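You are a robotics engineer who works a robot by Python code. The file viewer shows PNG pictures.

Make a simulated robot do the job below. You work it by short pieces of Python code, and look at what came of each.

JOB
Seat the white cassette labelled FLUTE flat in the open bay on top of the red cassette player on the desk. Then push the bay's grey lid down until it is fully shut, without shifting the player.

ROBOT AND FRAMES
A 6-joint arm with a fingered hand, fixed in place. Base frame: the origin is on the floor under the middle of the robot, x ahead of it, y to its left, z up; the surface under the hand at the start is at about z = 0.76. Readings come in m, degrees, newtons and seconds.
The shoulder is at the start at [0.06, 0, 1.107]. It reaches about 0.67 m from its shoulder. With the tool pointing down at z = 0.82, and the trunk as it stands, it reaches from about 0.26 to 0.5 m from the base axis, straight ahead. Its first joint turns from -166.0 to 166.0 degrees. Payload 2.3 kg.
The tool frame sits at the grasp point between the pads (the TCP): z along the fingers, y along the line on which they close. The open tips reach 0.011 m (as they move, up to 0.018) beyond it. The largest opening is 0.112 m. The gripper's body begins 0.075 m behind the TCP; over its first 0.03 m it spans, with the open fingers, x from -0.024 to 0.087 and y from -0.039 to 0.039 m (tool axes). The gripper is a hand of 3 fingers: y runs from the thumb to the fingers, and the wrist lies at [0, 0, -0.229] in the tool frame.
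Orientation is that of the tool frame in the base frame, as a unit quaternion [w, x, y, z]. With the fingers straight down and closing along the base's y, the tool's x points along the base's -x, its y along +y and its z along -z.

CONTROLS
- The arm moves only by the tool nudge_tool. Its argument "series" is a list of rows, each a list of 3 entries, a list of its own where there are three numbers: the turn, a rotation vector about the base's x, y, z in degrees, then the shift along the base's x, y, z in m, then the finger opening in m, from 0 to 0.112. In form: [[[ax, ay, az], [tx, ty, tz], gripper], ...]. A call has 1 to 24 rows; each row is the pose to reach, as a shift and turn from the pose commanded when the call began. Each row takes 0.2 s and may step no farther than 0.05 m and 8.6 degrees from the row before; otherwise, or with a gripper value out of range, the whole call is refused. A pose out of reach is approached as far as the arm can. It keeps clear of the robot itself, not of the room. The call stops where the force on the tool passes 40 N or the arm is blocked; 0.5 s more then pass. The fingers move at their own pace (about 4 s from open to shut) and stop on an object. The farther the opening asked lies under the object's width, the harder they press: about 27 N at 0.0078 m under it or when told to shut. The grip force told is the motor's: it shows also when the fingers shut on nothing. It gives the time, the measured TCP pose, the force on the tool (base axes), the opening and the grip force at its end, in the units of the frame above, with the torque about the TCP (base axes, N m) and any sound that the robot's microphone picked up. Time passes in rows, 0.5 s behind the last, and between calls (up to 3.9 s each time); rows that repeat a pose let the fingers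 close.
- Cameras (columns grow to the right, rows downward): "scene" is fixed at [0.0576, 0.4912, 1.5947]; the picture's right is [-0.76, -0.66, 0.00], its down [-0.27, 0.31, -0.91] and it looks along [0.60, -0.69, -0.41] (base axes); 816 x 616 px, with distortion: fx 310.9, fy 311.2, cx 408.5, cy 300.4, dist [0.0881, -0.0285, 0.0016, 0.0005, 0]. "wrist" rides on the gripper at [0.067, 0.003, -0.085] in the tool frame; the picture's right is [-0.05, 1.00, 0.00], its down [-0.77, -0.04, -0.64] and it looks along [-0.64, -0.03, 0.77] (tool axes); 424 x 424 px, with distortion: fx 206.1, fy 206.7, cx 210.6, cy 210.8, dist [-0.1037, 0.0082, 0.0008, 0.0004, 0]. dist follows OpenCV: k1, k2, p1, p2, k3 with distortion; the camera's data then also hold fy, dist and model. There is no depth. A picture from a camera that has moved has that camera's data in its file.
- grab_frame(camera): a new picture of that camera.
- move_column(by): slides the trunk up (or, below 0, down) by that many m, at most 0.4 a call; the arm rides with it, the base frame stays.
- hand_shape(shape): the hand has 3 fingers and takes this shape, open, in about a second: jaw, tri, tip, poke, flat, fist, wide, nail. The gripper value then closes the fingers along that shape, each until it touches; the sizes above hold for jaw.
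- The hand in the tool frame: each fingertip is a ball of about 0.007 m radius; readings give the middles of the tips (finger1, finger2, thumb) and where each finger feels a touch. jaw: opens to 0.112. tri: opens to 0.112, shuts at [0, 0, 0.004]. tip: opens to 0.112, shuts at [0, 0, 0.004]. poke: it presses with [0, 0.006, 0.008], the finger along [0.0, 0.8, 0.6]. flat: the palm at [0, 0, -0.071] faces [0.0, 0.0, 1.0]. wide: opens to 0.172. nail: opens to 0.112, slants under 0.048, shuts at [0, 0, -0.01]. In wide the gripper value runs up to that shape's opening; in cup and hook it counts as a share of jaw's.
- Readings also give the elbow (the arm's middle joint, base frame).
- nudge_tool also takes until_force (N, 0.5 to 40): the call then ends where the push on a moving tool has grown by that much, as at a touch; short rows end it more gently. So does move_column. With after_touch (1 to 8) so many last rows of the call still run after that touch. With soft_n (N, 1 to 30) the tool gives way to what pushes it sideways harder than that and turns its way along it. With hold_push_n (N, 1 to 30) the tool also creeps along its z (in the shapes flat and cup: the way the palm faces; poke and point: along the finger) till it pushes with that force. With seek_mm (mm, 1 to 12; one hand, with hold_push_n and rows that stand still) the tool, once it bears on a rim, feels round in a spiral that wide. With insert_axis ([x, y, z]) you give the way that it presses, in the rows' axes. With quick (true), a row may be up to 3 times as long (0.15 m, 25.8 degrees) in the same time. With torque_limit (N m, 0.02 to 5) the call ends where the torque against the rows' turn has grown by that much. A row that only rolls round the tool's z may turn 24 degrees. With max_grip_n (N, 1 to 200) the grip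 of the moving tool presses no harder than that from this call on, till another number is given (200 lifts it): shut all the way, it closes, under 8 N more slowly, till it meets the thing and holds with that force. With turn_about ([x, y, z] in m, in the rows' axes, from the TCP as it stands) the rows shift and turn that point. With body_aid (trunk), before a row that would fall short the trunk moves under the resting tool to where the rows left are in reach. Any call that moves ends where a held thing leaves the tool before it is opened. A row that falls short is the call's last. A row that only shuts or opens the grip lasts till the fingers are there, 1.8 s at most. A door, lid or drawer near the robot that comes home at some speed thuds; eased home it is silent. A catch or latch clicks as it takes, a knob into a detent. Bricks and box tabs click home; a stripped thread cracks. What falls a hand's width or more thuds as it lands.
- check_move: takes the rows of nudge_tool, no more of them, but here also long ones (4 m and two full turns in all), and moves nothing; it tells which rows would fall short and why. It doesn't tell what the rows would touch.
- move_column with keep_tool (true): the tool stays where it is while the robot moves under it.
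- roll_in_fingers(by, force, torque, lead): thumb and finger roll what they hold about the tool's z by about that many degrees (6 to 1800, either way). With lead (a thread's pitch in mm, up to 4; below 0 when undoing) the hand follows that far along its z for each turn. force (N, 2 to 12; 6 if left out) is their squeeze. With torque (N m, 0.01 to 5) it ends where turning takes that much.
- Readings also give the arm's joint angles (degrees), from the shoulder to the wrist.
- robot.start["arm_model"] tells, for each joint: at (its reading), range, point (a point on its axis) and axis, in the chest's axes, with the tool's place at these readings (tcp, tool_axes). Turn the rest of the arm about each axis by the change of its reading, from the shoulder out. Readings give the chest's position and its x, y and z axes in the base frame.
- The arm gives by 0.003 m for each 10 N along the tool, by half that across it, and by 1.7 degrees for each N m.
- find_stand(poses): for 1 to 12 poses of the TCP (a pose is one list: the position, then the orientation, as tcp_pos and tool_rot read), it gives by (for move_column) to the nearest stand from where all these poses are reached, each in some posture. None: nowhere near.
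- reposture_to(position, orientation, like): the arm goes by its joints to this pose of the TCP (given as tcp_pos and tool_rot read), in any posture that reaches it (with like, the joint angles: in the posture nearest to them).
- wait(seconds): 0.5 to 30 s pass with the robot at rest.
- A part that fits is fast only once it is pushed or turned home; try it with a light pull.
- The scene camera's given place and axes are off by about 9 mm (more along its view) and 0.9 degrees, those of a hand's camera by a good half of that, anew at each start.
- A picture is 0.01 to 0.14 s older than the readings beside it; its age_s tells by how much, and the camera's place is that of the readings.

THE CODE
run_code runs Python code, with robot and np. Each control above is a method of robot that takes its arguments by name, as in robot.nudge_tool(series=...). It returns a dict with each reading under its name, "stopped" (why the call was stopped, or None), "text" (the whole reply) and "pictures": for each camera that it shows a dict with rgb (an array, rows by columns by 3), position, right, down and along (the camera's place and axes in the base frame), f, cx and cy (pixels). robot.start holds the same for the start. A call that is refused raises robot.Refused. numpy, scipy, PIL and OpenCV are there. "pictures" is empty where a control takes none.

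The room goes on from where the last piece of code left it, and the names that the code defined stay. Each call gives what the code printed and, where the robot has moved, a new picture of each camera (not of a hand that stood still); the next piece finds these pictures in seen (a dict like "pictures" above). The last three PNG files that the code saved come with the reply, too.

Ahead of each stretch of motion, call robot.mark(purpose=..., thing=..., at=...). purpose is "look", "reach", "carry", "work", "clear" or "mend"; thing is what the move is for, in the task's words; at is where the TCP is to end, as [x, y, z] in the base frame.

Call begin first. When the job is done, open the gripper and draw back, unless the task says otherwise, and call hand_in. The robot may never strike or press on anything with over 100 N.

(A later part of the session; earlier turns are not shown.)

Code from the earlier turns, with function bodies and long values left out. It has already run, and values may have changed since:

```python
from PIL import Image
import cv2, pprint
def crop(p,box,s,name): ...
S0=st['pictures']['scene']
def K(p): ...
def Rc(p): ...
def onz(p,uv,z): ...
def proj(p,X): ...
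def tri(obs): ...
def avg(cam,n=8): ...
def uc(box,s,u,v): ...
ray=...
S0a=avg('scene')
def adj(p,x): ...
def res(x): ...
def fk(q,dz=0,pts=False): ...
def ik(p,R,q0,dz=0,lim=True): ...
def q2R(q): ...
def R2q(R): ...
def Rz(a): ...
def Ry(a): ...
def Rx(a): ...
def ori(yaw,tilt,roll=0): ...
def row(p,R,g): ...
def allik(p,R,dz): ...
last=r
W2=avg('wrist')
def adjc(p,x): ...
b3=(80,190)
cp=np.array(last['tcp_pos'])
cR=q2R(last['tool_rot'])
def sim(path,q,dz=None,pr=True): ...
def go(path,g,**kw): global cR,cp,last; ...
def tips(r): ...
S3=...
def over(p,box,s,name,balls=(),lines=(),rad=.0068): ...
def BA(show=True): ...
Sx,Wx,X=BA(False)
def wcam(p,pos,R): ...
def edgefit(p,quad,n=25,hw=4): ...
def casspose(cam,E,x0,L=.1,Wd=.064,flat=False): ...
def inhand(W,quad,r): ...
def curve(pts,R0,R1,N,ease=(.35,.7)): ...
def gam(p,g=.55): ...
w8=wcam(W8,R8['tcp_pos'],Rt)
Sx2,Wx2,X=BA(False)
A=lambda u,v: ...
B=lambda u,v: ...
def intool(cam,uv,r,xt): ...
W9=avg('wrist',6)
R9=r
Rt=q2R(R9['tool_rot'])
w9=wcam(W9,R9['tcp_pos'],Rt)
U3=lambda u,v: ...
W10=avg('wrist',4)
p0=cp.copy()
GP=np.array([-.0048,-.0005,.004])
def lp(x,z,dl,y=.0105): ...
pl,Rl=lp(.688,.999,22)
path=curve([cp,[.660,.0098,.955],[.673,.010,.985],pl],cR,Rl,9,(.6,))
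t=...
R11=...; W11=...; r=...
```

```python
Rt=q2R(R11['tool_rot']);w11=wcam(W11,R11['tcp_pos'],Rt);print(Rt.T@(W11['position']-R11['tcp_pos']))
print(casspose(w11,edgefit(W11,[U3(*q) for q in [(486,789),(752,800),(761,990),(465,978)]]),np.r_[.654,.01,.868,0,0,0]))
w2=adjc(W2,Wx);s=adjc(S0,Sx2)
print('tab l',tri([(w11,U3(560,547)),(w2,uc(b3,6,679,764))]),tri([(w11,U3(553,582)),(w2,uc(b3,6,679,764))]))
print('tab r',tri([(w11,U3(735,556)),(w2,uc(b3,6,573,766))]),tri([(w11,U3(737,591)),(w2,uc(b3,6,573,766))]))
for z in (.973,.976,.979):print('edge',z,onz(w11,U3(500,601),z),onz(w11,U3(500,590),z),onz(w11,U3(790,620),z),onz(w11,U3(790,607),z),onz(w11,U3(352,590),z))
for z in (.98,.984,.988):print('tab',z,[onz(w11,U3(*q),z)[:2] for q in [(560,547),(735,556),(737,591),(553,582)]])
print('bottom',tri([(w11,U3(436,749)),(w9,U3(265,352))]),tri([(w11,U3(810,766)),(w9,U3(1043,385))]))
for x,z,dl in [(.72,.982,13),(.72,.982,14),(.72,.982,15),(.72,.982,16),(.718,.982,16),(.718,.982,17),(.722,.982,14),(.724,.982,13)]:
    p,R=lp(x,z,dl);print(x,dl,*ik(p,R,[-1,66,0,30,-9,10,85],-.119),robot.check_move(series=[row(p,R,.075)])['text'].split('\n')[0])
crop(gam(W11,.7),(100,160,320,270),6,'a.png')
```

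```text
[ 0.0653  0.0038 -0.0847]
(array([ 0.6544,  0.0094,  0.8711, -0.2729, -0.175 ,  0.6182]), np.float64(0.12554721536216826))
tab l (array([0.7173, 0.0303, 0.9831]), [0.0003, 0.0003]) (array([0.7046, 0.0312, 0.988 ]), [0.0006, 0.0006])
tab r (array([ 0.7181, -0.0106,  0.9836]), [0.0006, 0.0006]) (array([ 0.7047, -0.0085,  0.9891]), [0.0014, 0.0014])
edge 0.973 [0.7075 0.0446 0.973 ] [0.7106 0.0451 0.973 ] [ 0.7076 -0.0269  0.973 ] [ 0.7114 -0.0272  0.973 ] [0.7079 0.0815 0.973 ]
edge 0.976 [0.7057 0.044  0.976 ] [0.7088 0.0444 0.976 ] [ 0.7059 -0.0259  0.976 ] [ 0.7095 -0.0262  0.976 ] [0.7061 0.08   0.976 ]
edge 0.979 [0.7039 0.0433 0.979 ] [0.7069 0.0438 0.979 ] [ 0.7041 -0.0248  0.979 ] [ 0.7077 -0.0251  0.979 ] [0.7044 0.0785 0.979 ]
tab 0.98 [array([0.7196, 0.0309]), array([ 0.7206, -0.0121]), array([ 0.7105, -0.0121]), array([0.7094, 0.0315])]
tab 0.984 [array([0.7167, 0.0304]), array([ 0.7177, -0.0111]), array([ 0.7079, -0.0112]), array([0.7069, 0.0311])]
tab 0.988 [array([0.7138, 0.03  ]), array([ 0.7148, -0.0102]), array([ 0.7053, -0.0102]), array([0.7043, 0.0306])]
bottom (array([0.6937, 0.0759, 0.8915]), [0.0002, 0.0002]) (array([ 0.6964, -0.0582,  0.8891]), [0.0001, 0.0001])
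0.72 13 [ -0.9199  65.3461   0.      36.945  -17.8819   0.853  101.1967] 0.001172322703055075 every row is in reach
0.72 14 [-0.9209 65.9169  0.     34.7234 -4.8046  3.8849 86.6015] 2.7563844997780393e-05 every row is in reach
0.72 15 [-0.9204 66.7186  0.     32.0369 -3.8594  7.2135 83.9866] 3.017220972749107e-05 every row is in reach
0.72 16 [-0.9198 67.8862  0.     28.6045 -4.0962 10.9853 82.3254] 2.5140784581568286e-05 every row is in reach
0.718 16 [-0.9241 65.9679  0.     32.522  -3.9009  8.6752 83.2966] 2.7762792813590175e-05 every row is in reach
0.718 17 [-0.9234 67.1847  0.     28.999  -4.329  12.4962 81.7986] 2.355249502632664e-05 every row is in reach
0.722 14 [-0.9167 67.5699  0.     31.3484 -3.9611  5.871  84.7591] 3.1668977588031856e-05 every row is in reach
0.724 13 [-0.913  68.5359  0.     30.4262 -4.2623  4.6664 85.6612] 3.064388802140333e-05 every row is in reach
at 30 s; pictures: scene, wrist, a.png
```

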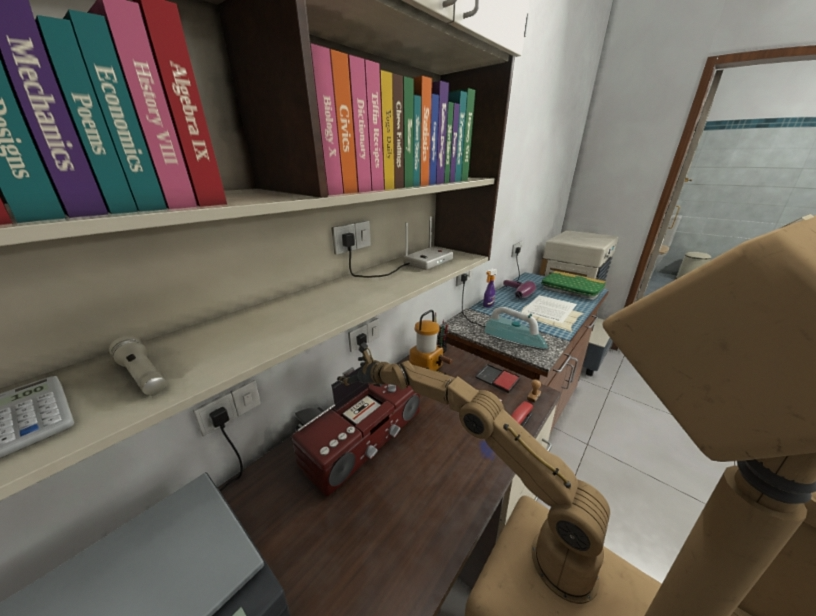

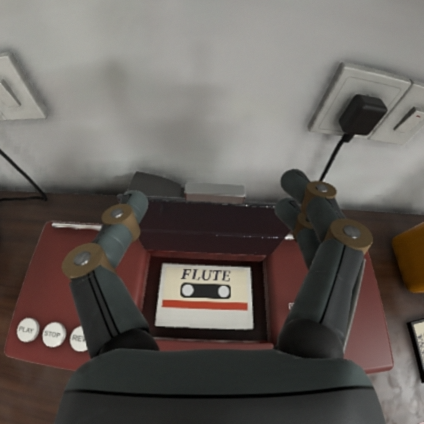

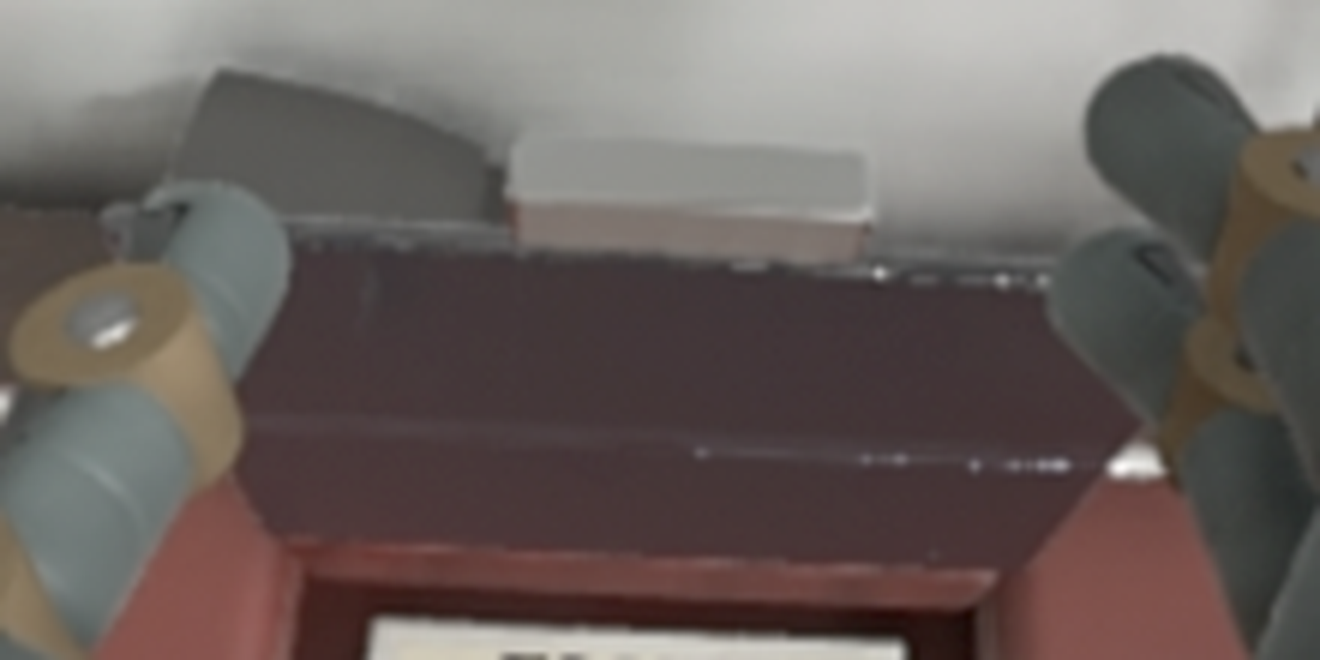

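```python
path=[lp(.693,.998,21.2),lp(.702,.996,19.5),lp(.711,.993,17.7),lp(.717,.990,16.5),lp(.7195,.987,16),lp(.7195,.984,16),lp(.7195,.982,16),lp(.7195,.9805,16),lp(.7195,.979,16),lp(.7195,.9775,16),lp(.7195,.976,16),lp(.7195,.9745,16)]
sim(path,np.array(last['joint angles']),-.119)
t=robot.check_move(series=[row(p,R,.075) for p,R in path])['text'];print(t)
if t.startswith('every'):
    r=go(path,.075,until_force=2.5)
    W12=avg('wrist',6);R12=r;S12=avg('scene',3)
    crop(gam(W12,.7),(0,0,424,424),3,'a.png');crop(S12,(300,330,450,480),7,'b.png')
```

```text
[0.691 0.011 1.004] [-1 54  0 46 -5 12 82] 0.0 [0.478 0.008 1.087]
[0.7   0.011 1.002] [-1 58  0 41 -4 12 82] 0.0 [0.484 0.008 1.078]
[0.709 0.011 0.999] [-1 62  0 36 -4 12 82] 0.0 [0.491 0.008 1.068]
[0.715 0.01  0.996] [-1 66  0 30 -4 12 82] 0.0 [0.495 0.008 1.061]
[0.717 0.01  0.993] [-1 68  0 28 -4 12 82] 0.0 [0.497 0.008 1.056]
[0.717 0.01  0.99 ] [-1 67  0 29 -4 11 82] 0.0 [0.497 0.008 1.053]
[0.717 0.01  0.988] [-1 67  0 30 -4 10 83] 0.0 [0.497 0.008 1.051]
[0.717 0.01  0.986] [-1 67  0 30 -4 10 83] 0.0 [0.497 0.008 1.049]
[0.717 0.01  0.985] [-1 67  0 31 -4  9 83] 0.0 [0.497 0.008 1.048]
[0.717 0.01  0.983] [-1 67  0 31 -4  9 83] 0.0 [0.497 0.008 1.046]
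[0.717 0.01  0.982] [-1 67  0 31 -4  8 83] 0.0 [0.497 0.008 1.045]
[0.717 0.01  0.98 ] [-1 67  0 32 -4  8 84] 0.0 [0.497 0.008 1.043]
every row is in reach
fingertips at the last pose, as now bent (base frame): [[0.726, -0.031, 0.993], [0.72, -0.033, 0.974], [0.719, 0.057, 0.975]]
time_s: 32.0
tcp_pos: [0.7177, 0.0119, 0.9912]
tool_rot: [0.031, 0.797, 0.048, 0.601]
force: [0.1, 0.2, 1.7]
ft_torque: [0.11, 0.05, 0.01]
width: 0.0735
gripper_force: 0.0
shape: jaw
fingertips: [[0.0098, 0.0432, 0.0046], [-0.0096, 0.0437, 0.0039], [-0.0005, -0.045, 0.0028]]
touch: [-, -, [-0.0064, -0.0485, -0.0135]]
joint angles: [-1.2, 69.4, 0.0, 24.6, -6.6, 13.7, 83.5]
elbow: [0.2856, 0.0042, 1.0383]
joints allow a turn about the tool's z of: [90.0, -250.0]
trunk travel left (down, up): [-0.341, 0.249]
chest position: [-0.0005, 0.0006, 0.9867]
chest axes: [[1.0, 0.0, 0.0001], [0.0, 1.0, -0.0012], [-0.0001, 0.0012, 1.0]]
stopped in row 8: the force on the tool changed by as much as was asked; the commanded pose now lies on the row's line, as far along as the tool got
cmd [0.7177 0.0119 0.9912] err [0. 0. 0.] [0. 0. 0.]
tips [[ 0.7265 -0.0299  1.0039]
 [ 0.7205 -0.0326  0.9856]
 [ 0.7185  0.0566  0.9851]]
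noise 1.3388229793425743
noise 1.079644132849727
at 32 s; pictures: scene, wrist, a.png, b.png
```

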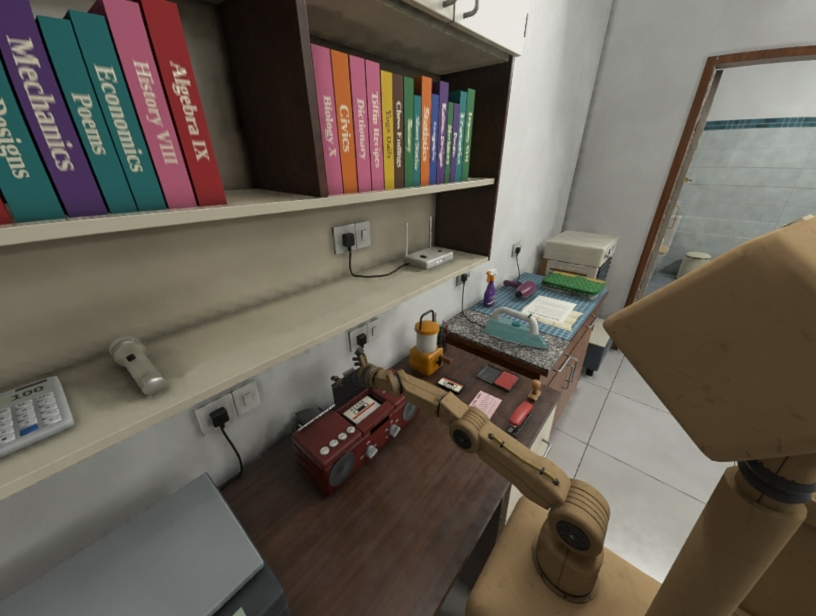

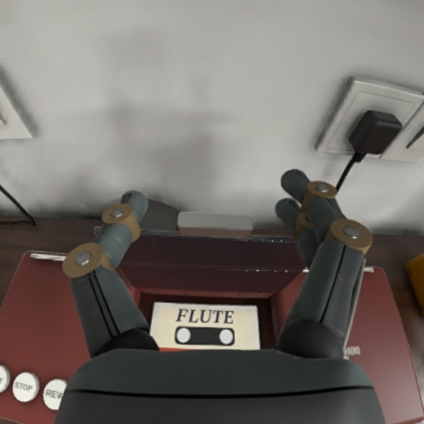

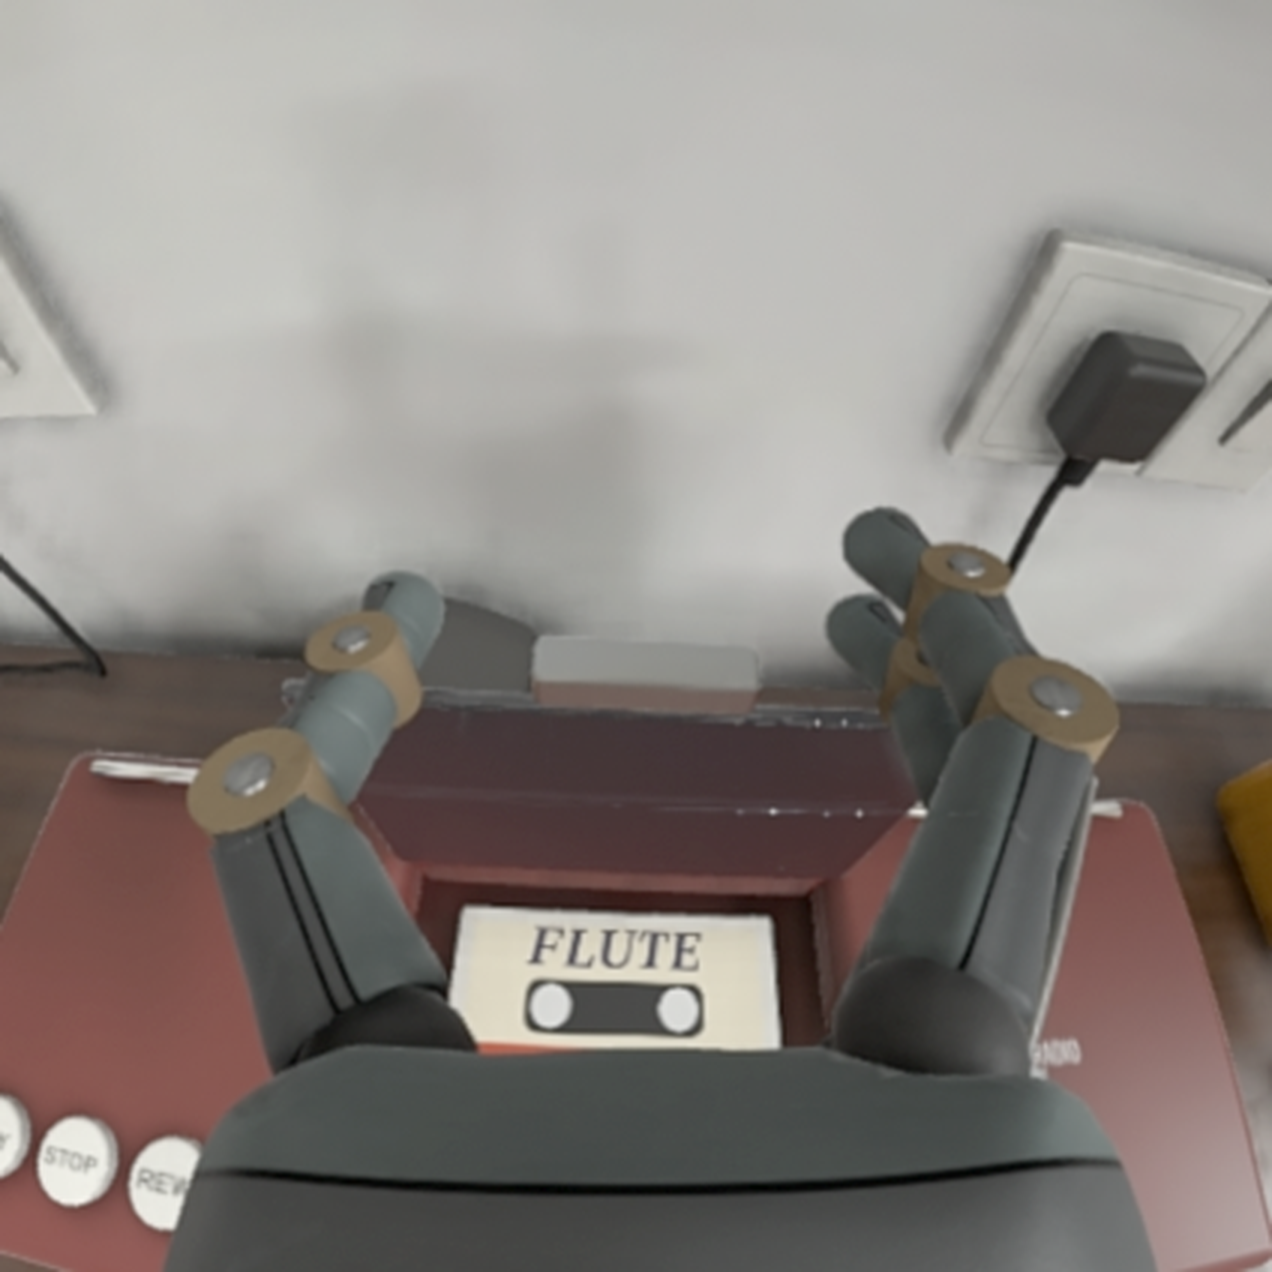

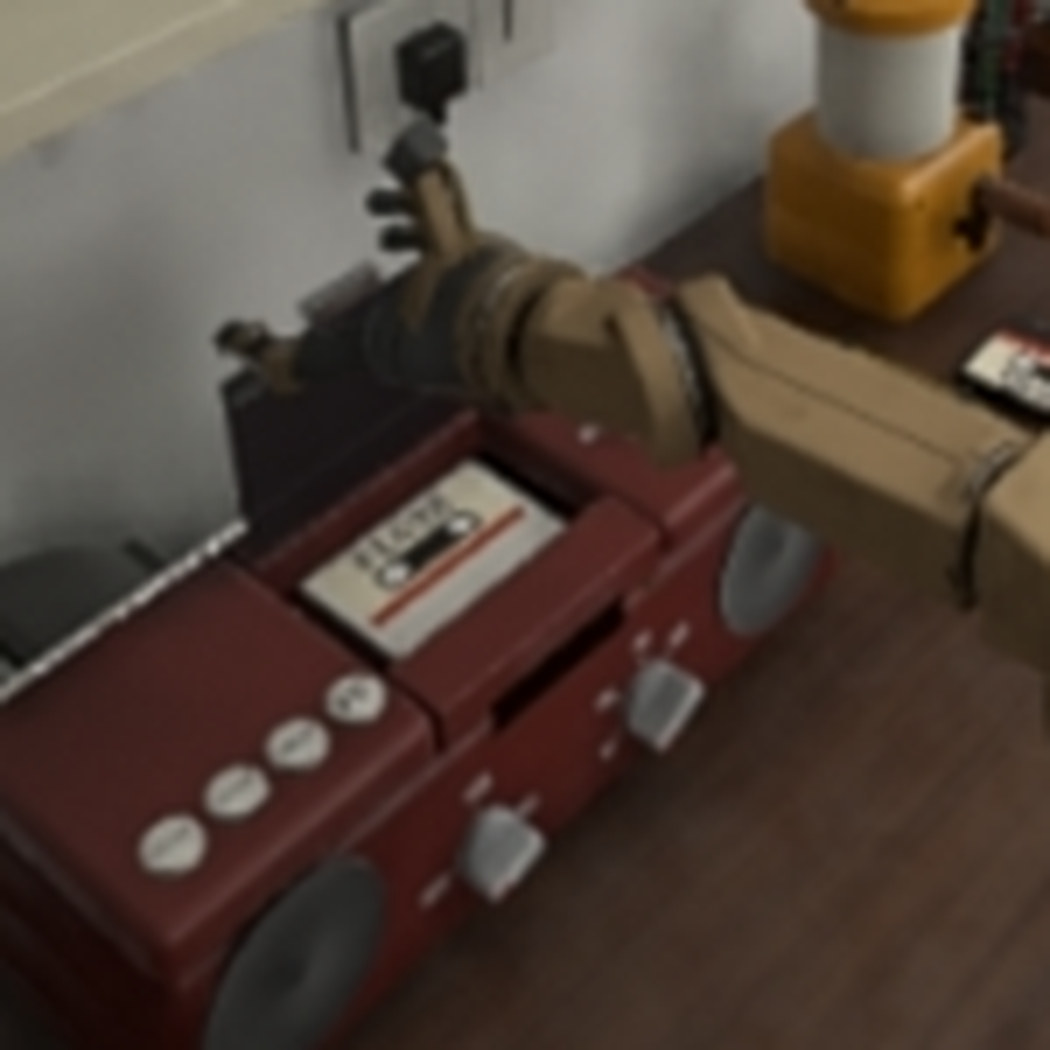

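```python
H=np.array([.698,.889]);RL=.0932
def lidpose(phi):
    dl=np.interp(phi,[0,15,30,45,55,65,75,85,94.3],[54,52,49,44,40,35,29.5,23,16])
    a=np.interp(phi,[0,50,75,95],[.016,.016,.013,.013])
    E=H+RL*np.array([-np.cos(np.radians(phi)),np.sin(np.radians(phi))]);g=np.radians(min(dl,phi))
    T=E+a*np.array([np.cos(g),-np.sin(g)])+.0068*np.array([np.sin(g),np.cos(g)])
    return lp(T[0],T[1],dl,y=.0115)
print(lidpose(94.3)[0],cp)
path=[lidpose(f) for f in (93,90.5,87,83,79,75,71,67,63,59,55,51,47)]
rest=[lidpose(f) for f in (40,30,20,10,0)]
sim(path+rest,np.array(last['joint angles']),-.119)
t=robot.check_move(series=[row(p,R,.075) for p,R in path+rest])['text'];print(t)
if t.startswith('every'):
    robot.mark(purpose="work",thing="bay's grey lid",at=[float(v) for v in lidpose(0)[0]])
    r=go(path,.075,until_force=12)
    W13=avg('wrist',4);R13=r;S13=avg('scene',3)
    crop(gam(W13,.7),(0,0,424,424),3,'a.png');crop(S13,(300,330,450,480),7,'b.png')
```

```text
[0.7168 0.0115 0.9906] [0.7177 0.0119 0.9912]
[0.715 0.012 0.991] [-1 67  0 30 -5 13 82] 0.0 [0.496 0.009 1.057]
[0.711 0.012 0.99 ] [-1 65  0 30 -5 15 81] 0.0 [0.495 0.009 1.064]
[0.706 0.012 0.99 ] [-1 64  0 30 -6 20 80] 0.0 [0.493 0.009 1.073]
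[0.7   0.012 0.988] [-1 63  0 30 -7 25 79] 0.0 [0.491 0.009 1.083]
[0.694 0.012 0.987] [-1 62  0 29 -8 29 77] 0.0 [0.489 0.009 1.09 ]
[0.687 0.012 0.985] [-1 62  0 28 -9 34 76] 0.0 [0.488 0.009 1.097]
[0.682 0.012 0.982] [ -1  61   0  28 -10  38  75] 0.0 [0.487 0.009 1.102]
[0.676 0.012 0.979] [ -1  61   0  27 -11  42  74] 0.0 [0.486 0.009 1.107]
[0.671 0.012 0.975] [ -1  61   0  26 -12  45  73] 0.0 [0.486 0.009 1.11 ]
[0.666 0.012 0.971] [ -1  62   0  25 -13  48  72] 0.0 [0.485 0.009 1.112]
[0.661 0.012 0.967] [ -1  62   0  23 -14  52  71] 0.0 [0.485 0.009 1.114]
[0.656 0.012 0.962] [ -1  61   0  25 -14  53  70] 0.0 [0.485 0.009 1.114]
[0.651 0.012 0.957] [ -1  61   0  26 -15  54  70] 0.0 [0.484 0.009 1.114]
[0.644 0.012 0.95 ] [ -1  60   0  27 -15  56  69] 0.0 [0.484 0.01  1.114]
[0.636 0.012 0.94 ] [ -1  62   0  25 -17  62  68] 0.0 [0.485 0.01  1.112]
[0.629 0.012 0.928] [ -1  60   0  30 -16  60  68] 0.0 [0.485 0.01  1.106]
[0.625 0.012 0.915] [ -1  60   0  33 -16  59  69] 0.0 [0.486 0.01  1.097]
[0.622 0.012 0.902] [ -1  61   0  34 -16  58  69] 0.0 [0.488 0.01  1.087]
every row is in reach
fingertips at the last pose, as now bent (base frame): [[0.637, -0.031, 0.907], [0.621, -0.033, 0.895], [0.619, 0.056, 0.896]]
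time_s: 35.6
tcp_pos: [0.6521, 0.0109, 0.9574]
tool_rot: [0.018, 0.916, 0.057, 0.398]
force: [-0.5, -0.2, 0.7]
ft_torque: [-0.02, 0.03, -0.01]
width: 0.0746
gripper_force: 0.1
shape: jaw
fingertips: [[0.0098, 0.0432, 0.0046], [-0.0096, 0.0437, 0.0039], [-0.0005, -0.045, 0.0028]]
joint angles: [-1.0, 62.8, 0.0, 22.0, -15.0, 56.3, 69.0]
elbow: [0.2792, 0.0045, 1.0633]
joints allow a turn about the tool's z of: [100.0, -240.0]
trunk travel left (down, up): [-0.341, 0.249]
chest position: [-0.0002, 0.0006, 0.9867]
chest axes: [[1.0, 0.0, -0.0002], [0.0, 1.0, -0.0012], [0.0002, 0.0012, 1.0]]
cmd [0.6511 0.0115 0.9574] err [ 0.001  -0.0006 -0.    ] [ 0.1112 -0.1299  0.1689]
tips [[ 0.666  -0.0308  0.9648]
 [ 0.6524 -0.0336  0.9512]
 [ 0.6498  0.0556  0.9516]]
noise 5.167391151358016
noise 1.0828649405337285
at 36 s; pictures: scene, wrist, a.png, b.png
```

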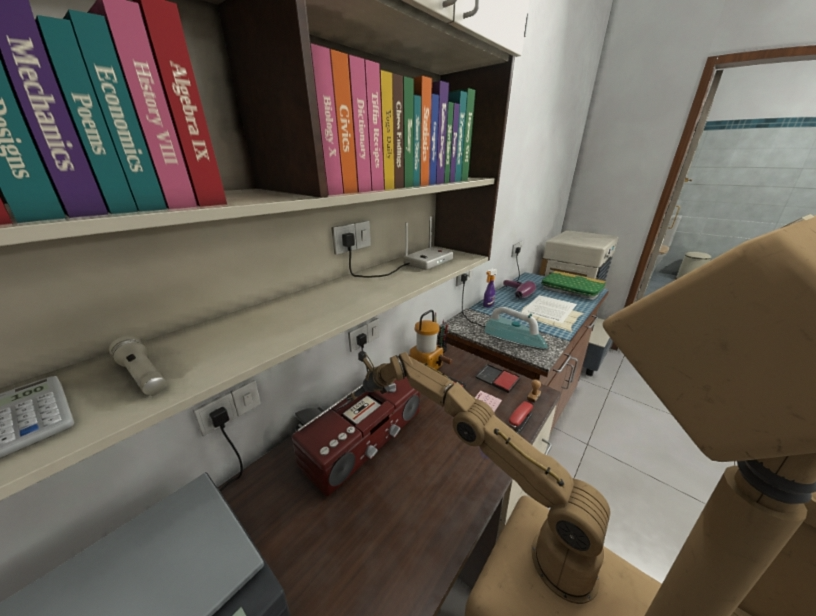

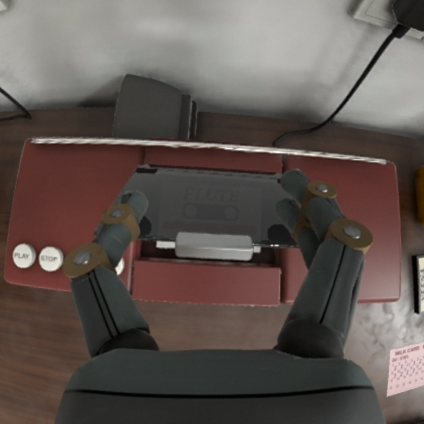

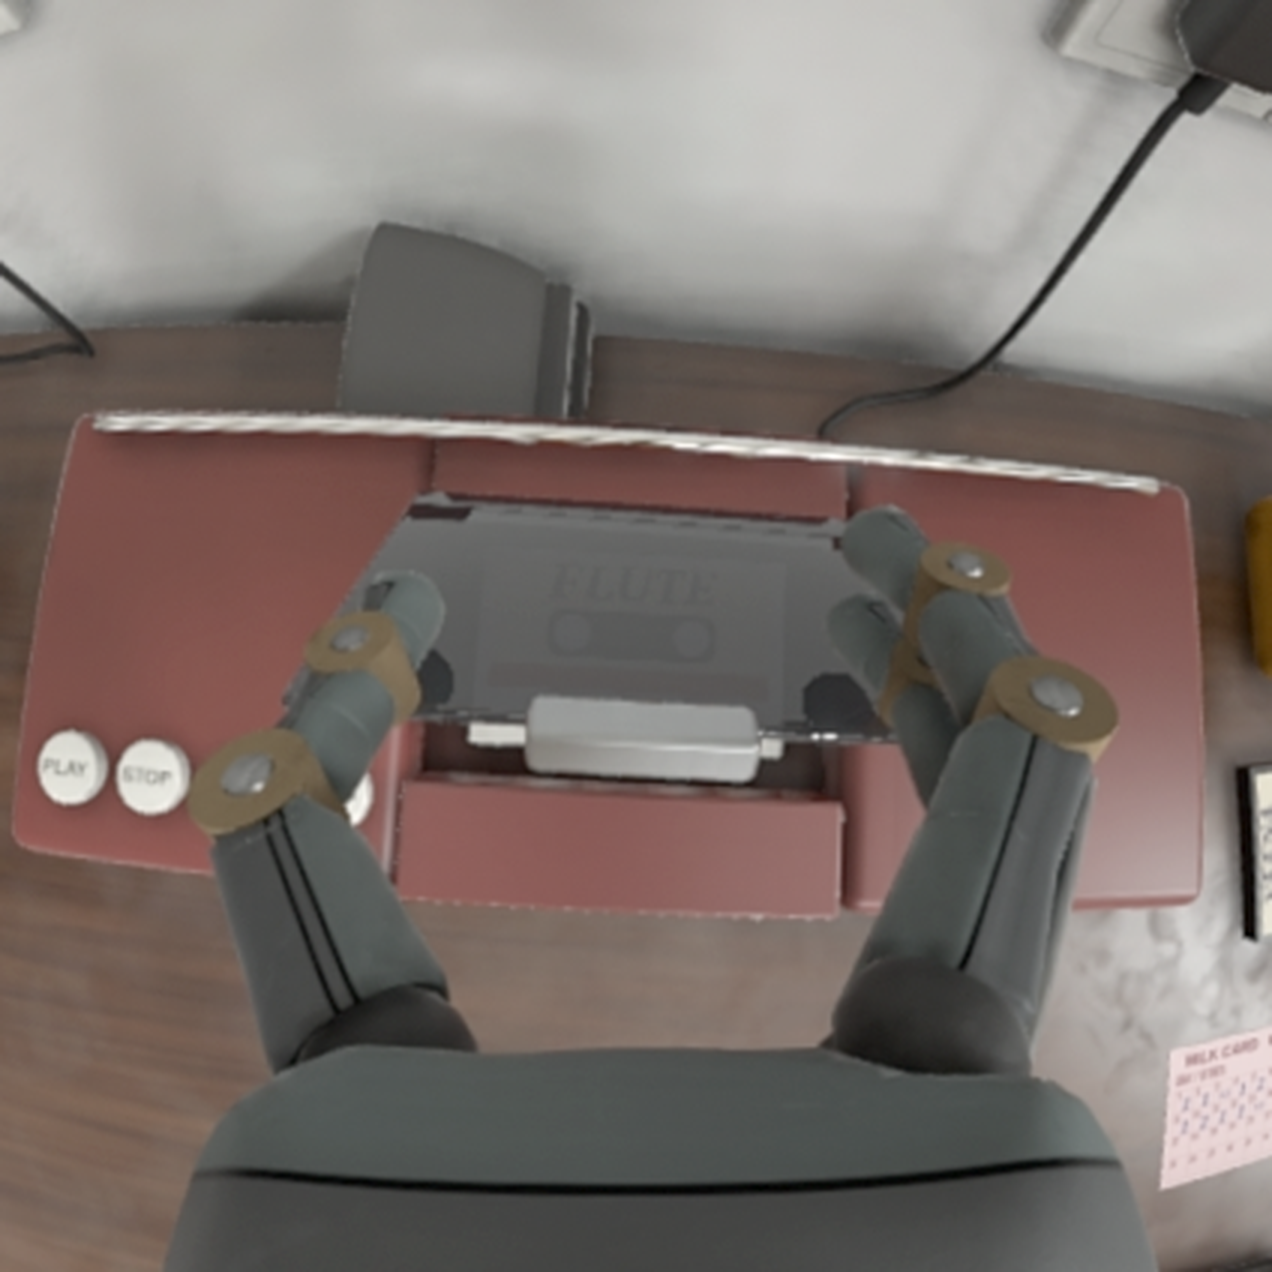

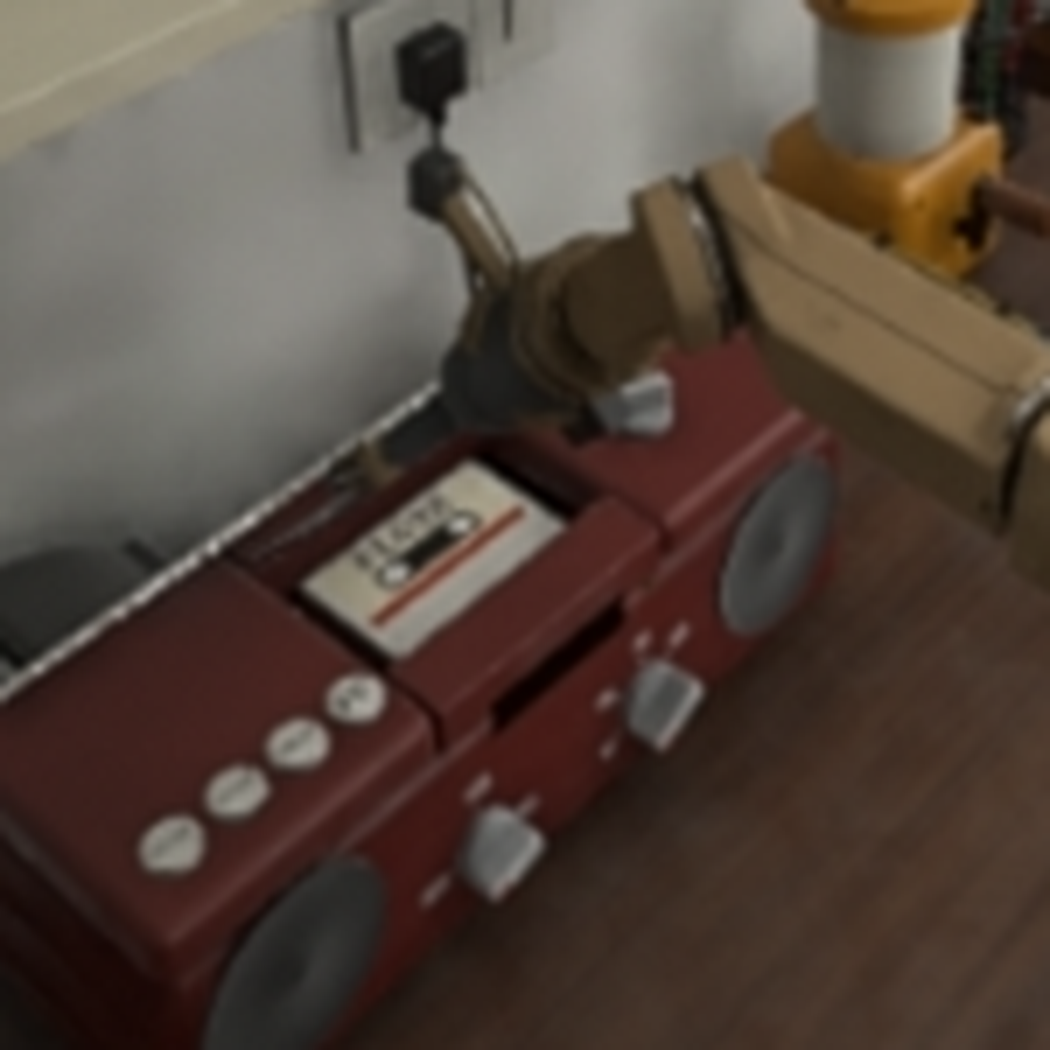

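```python
def lidpose2(phi):
    dl=np.interp(phi,[0,47],[51,43.2]);f=np.radians(phi)
    T=H+(RL-.016)*np.array([-np.cos(f),np.sin(f)])+.0068*np.array([np.sin(f),np.cos(f)])
    return lp(T[0],T[1],dl,y=.011)
path=[lidpose2(f) for f in (43.5,40,36.5,33,29.5,26,22.5,19,15.5,12,9,6,3.5,1.5,0)]+[lp(.6208,z,51,y=.011) for z in (.8943,.8928,.8913,.8898,.8883,.8868,.8853,.8838)]
t=robot.check_move(series=[row(p,R,.075) for p,R in path])['text'];print(t)
if t.startswith('every'):
    r=go(path,.075,until_force=8)
    W14=avg('wrist',4);R14=r;S14=avg('scene',3)
    crop(gam(W14,.7),(0,0,424,424),3,'a.png');crop(S14,(300,330,450,480),7,'b.png')
```

```text
every row is in reach
fingertips at the last pose, as now bent (base frame): [[0.636, -0.031, 0.896], [0.621, -0.034, 0.883], [0.619, 0.056, 0.884]]
time_s: 39.7
tcp_pos: [0.6216, 0.0119, 0.9039]
tool_rot: [0.014, 0.94, 0.056, 0.337]
force: [0.8, 0.1, 1.3]
ft_torque: [0.0, -0.01, 0.02]
width: 0.0747
gripper_force: 0.1
shape: jaw
fingertips: [[0.0098, 0.0432, 0.0046], [-0.0096, 0.0437, 0.0039], [-0.0005, -0.045, 0.0028]]
touch: [-, [-0.0137, 0.0473, 0.0125], [-0.0048, -0.05, 0.0115]]
joint angles: [-1.1, 54.9, 0.0, 46.6, -11.9, 45.5, 72.4]
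elbow: [0.2659, 0.0023, 1.0942]
joints allow a turn about the tool's z of: [100.0, -240.0]
trunk travel left (down, up): [-0.342, 0.248]
chest position: [-0.0005, 0.0005, 0.9866]
chest axes: [[1.0, 0.0, 0.0001], [0.0, 1.0, -0.0012], [-0.0001, 0.0012, 1.0]]
heard: thud
stopped in row 17: the force on the tool changed by as much as was asked; the commanded pose now lies on the row's line, as far along as the tool got
cmd [0.6216 0.0119 0.9039] err [0. 0. 0.] [0. 0. 0.]
tips [[ 0.6362 -0.0298  0.9093]
 [ 0.6209 -0.0326  0.8976]
 [ 0.6187  0.0566  0.8985]]
noise 1.2466931632878375
noise 1.0814461296742506
at 40 s; pictures: scene, wrist, a.png, b.png
```

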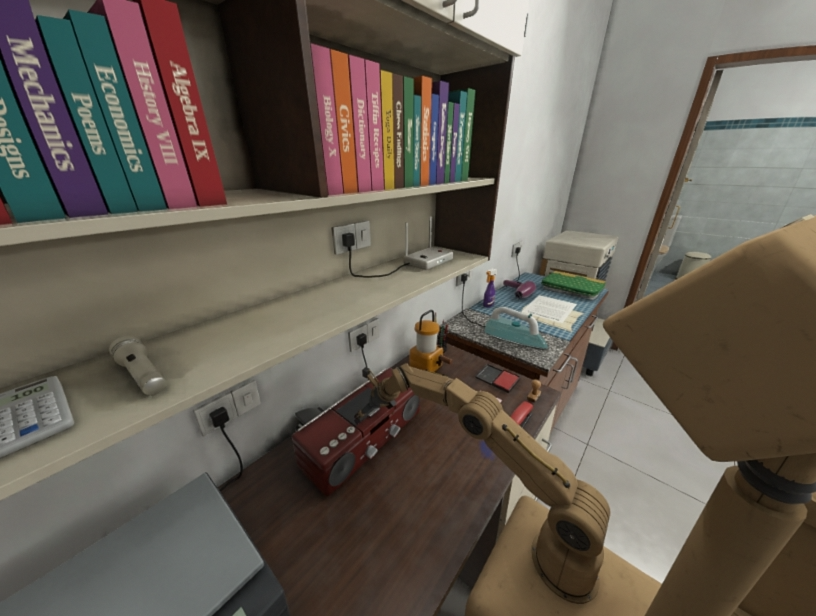

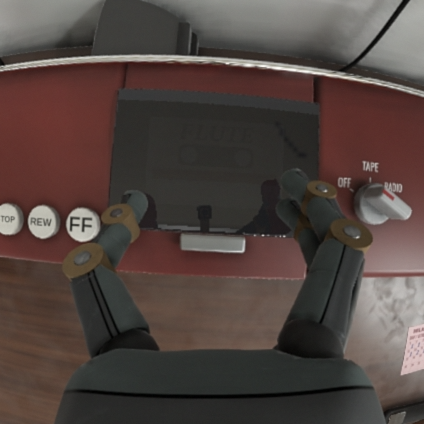

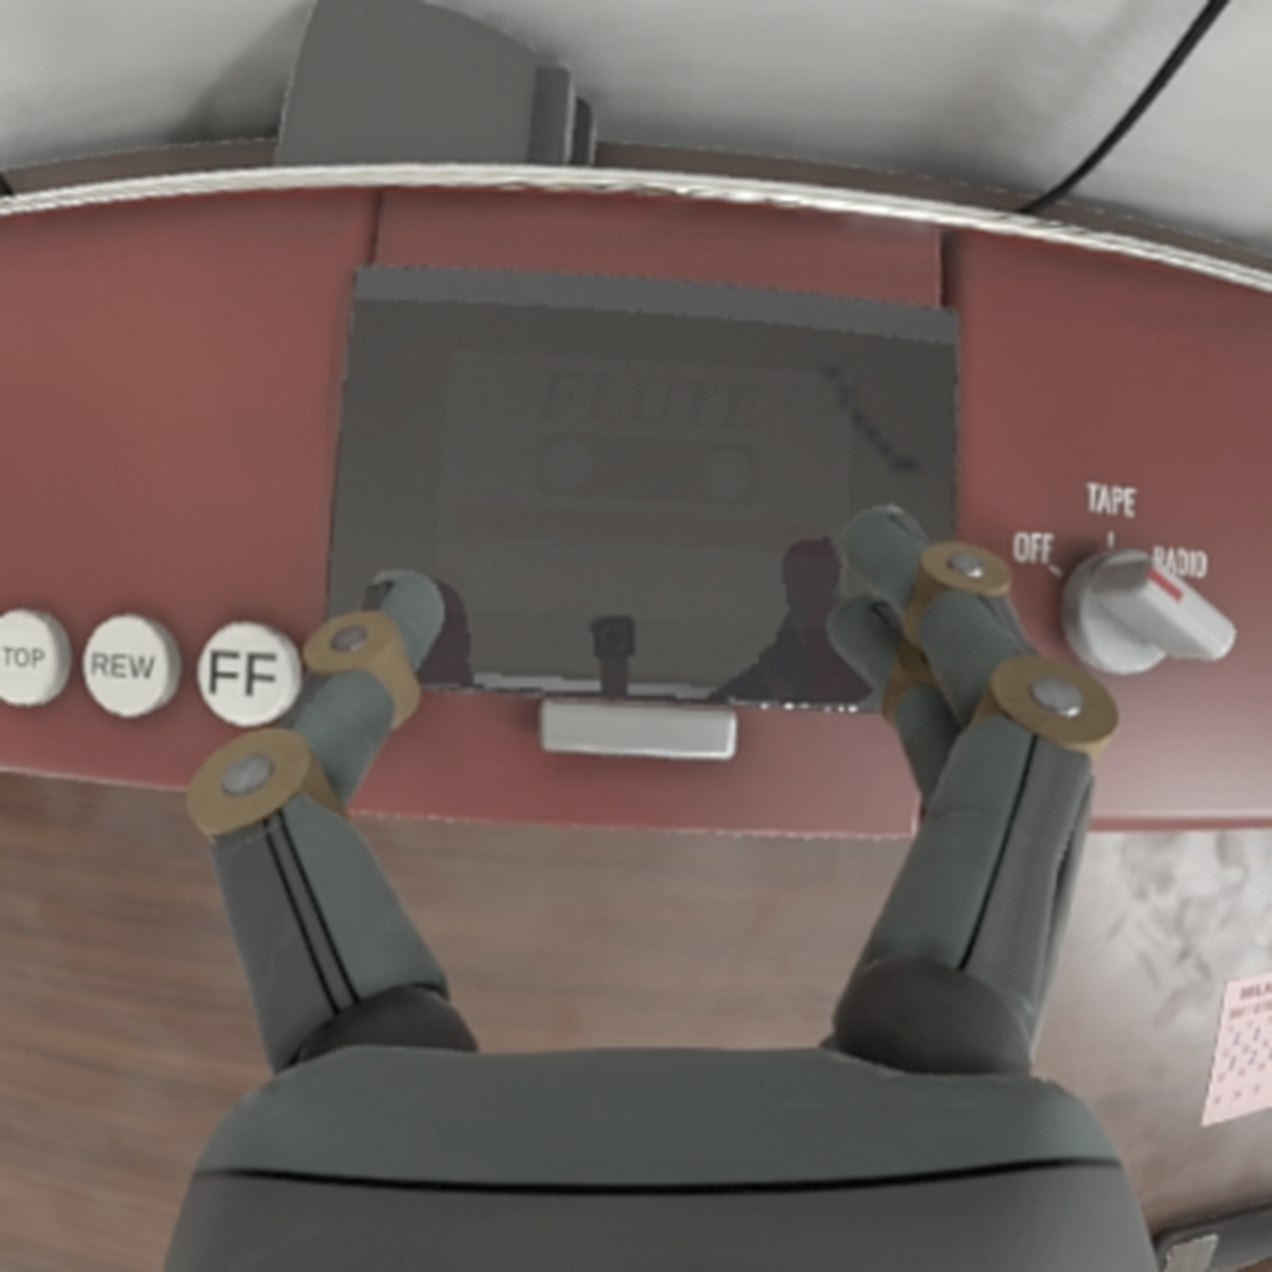

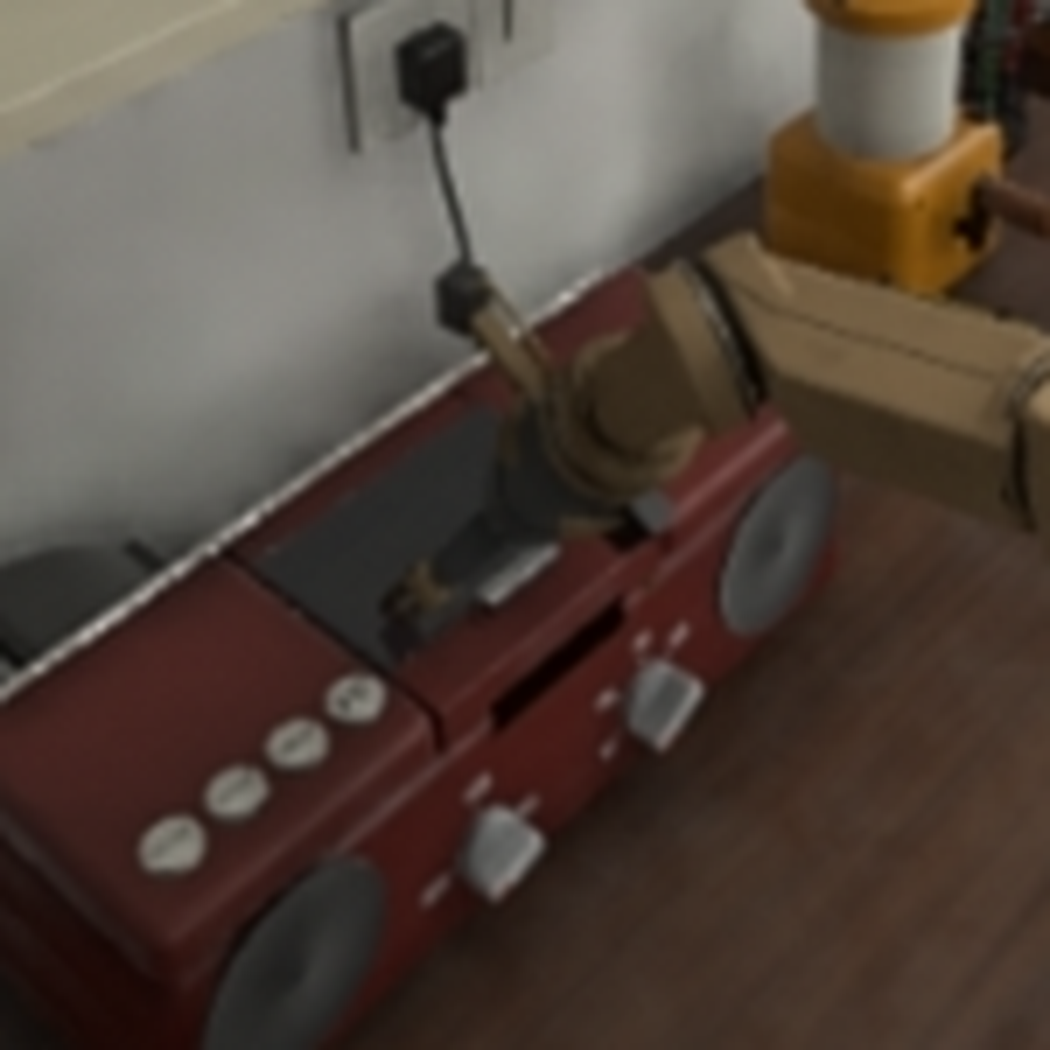

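```python
Rt=q2R(R14['tool_rot']);w14=wcam(W14,R14['tcp_pos'],Rt)
for z in (.886,.889,.891):print(z,[onz(w14,U3(*q),z)[:2] for q in [(357,268),(959,312),(328,610),(955,530),(450,687),(850,709)]])
print('lid normal from the camera mirror image',ray(w14,U3(613,636))[1])
print('tape',tri([(w14,U3(1112,500)),(w9,U3(1232,610)),(w8,U3(1109,617))]))
over(adjc(S14,Sx2),(320,380,400,440),13,'a.png',lines=[[[.7,.077,.889],[.7,-.057,.889],[.608,-.057,.889],[.608,.077,.889],[.7,.077,.889]]])
```

```text
0.886 [array([0.6952, 0.0782]), array([ 0.6966, -0.0568]), array([0.6198, 0.0773]), array([ 0.6465, -0.0572]), array([0.6053, 0.05  ]), array([ 0.6059, -0.0356])]
0.889 [array([0.6934, 0.0767]), array([ 0.6948, -0.0551]), array([0.6198, 0.0759]), array([ 0.6458, -0.0555]), array([0.6056, 0.0492]), array([ 0.6062, -0.0344])]
0.891 [array([0.6923, 0.0758]), array([ 0.6936, -0.054 ]), array([0.6198, 0.075 ]), array([ 0.6454, -0.0543]), array([0.6059, 0.0487]), array([ 0.6065, -0.0336])]
lid normal from the camera mirror image [-0.0126  0.0011 -0.9999]
tape (array([ 0.6591, -0.0994,  0.8837]), [0.0012, 0.0007, 0.0011])
at 40 s; pictures: a.png
```

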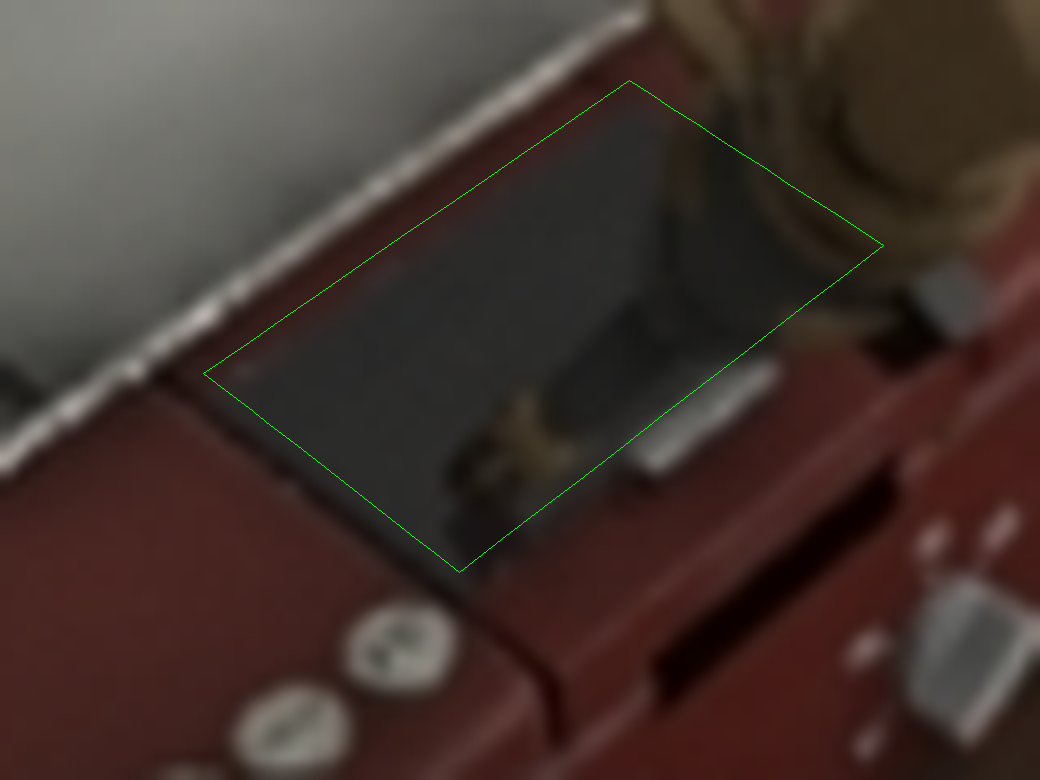

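```python
pe=np.array([.53,.011,.99])
robot.mark(purpose="clear",thing="bay's grey lid",at=[float(v) for v in pe])
path=curve([cp,cp+[-.012,0,.028],cp+[-.045,0,.062],pe],cR,cR,9,(.35,.7))
gs=[.075,.075,.085,.1,.112,.112,.112,.112,.112]
t=robot.check_move(series=[row(p,R,g) for (p,R),g in zip(path,gs)])['text'];print(t)
if t.startswith('every'):
    r=go(path,gs)
    W15=avg('wrist',6);R15=r;S15=avg('scene',6)
    crop(gam(W15,.7),(0,0,424,240),3.2,'a.png')
    a=Image.fromarray(S3['rgb']).crop((285,350,435,500)).resize((750,750),Image.LANCZOS);b=Image.fromarray(S15['rgb']).crop((285,350,435,500)).resize((750,750),Image.LANCZOS)
    im=Image.new('RGB',(1500,750));im.paste(a,(0,0));im.paste(b,(750,0));im.save('b.png')
    d=np.abs(S15['rgb'].astype(float)-S0a['rgb']).max(2);crop(np.clip(d*5,0,255).astype(np.uint8),(250,280,600,540),3,'c.png')
    for nm,(x0,y0,x1,y1) in {'left':(290,425,362,495),'right':(386,395,408,440)}.items():
        print(nm,cv2.phaseCorrelate(S3['rgb'][y0:y1,x0:x1].mean(2),S15['rgb'][y0:y1,x0:x1].mean(2)))
```

```text
every row is in reach
fingertips at the last pose, as now bent (base frame): [[0.545, -0.032, 0.996], [0.529, -0.035, 0.983], [0.528, 0.055, 0.984]]
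time_s: 41.9
tcp_pos: [0.5304, 0.0096, 0.99]
tool_rot: [0.018, 0.941, 0.057, 0.334]
force: [0.1, -0.5, 0.8]
ft_torque: [0.0, 0.01, -0.02]
width: 0.112
gripper_force: 0.0
shape: jaw
fingertips: [[0.0102, 0.0631, 0.0039], [-0.0104, 0.0627, 0.0038], [0.0003, -0.0639, 0.0036]]
joint angles: [-1.3, 22.1, 0.0, 81.2, -12.1, 43.6, 73.4]
elbow: [0.1747, 0.0037, 1.1892]
joints allow a turn about the tool's z of: [100.0, -240.0]
trunk travel left (down, up): [-0.342, 0.248]
chest position: [-0.0007, 0.0005, 0.9867]
chest axes: [[1.0, 0.0, 0.0003], [0.0, 1.0, -0.0012], [-0.0003, 0.0012, 1.0]]
cmd [0.53  0.011 0.99 ] err [ 0.0004 -0.0014  0.    ] [-0.4869  0.3375 -0.058 ]
tips [[ 0.5467 -0.0518  0.9979]
 [ 0.5307 -0.0539  0.985 ]
 [ 0.5268  0.0731  0.9828]]
noise 2.3894043406757763
noise 1.0825166908846433
left ((0.04031151638648112, 0.04028590101886209), 0.9599867956193362)
right ((0.264238306825046, 0.6965528183435481), 0.7101737895507189)
at 42 s; pictures: scene, wrist, a.png, b.png, c.png
```

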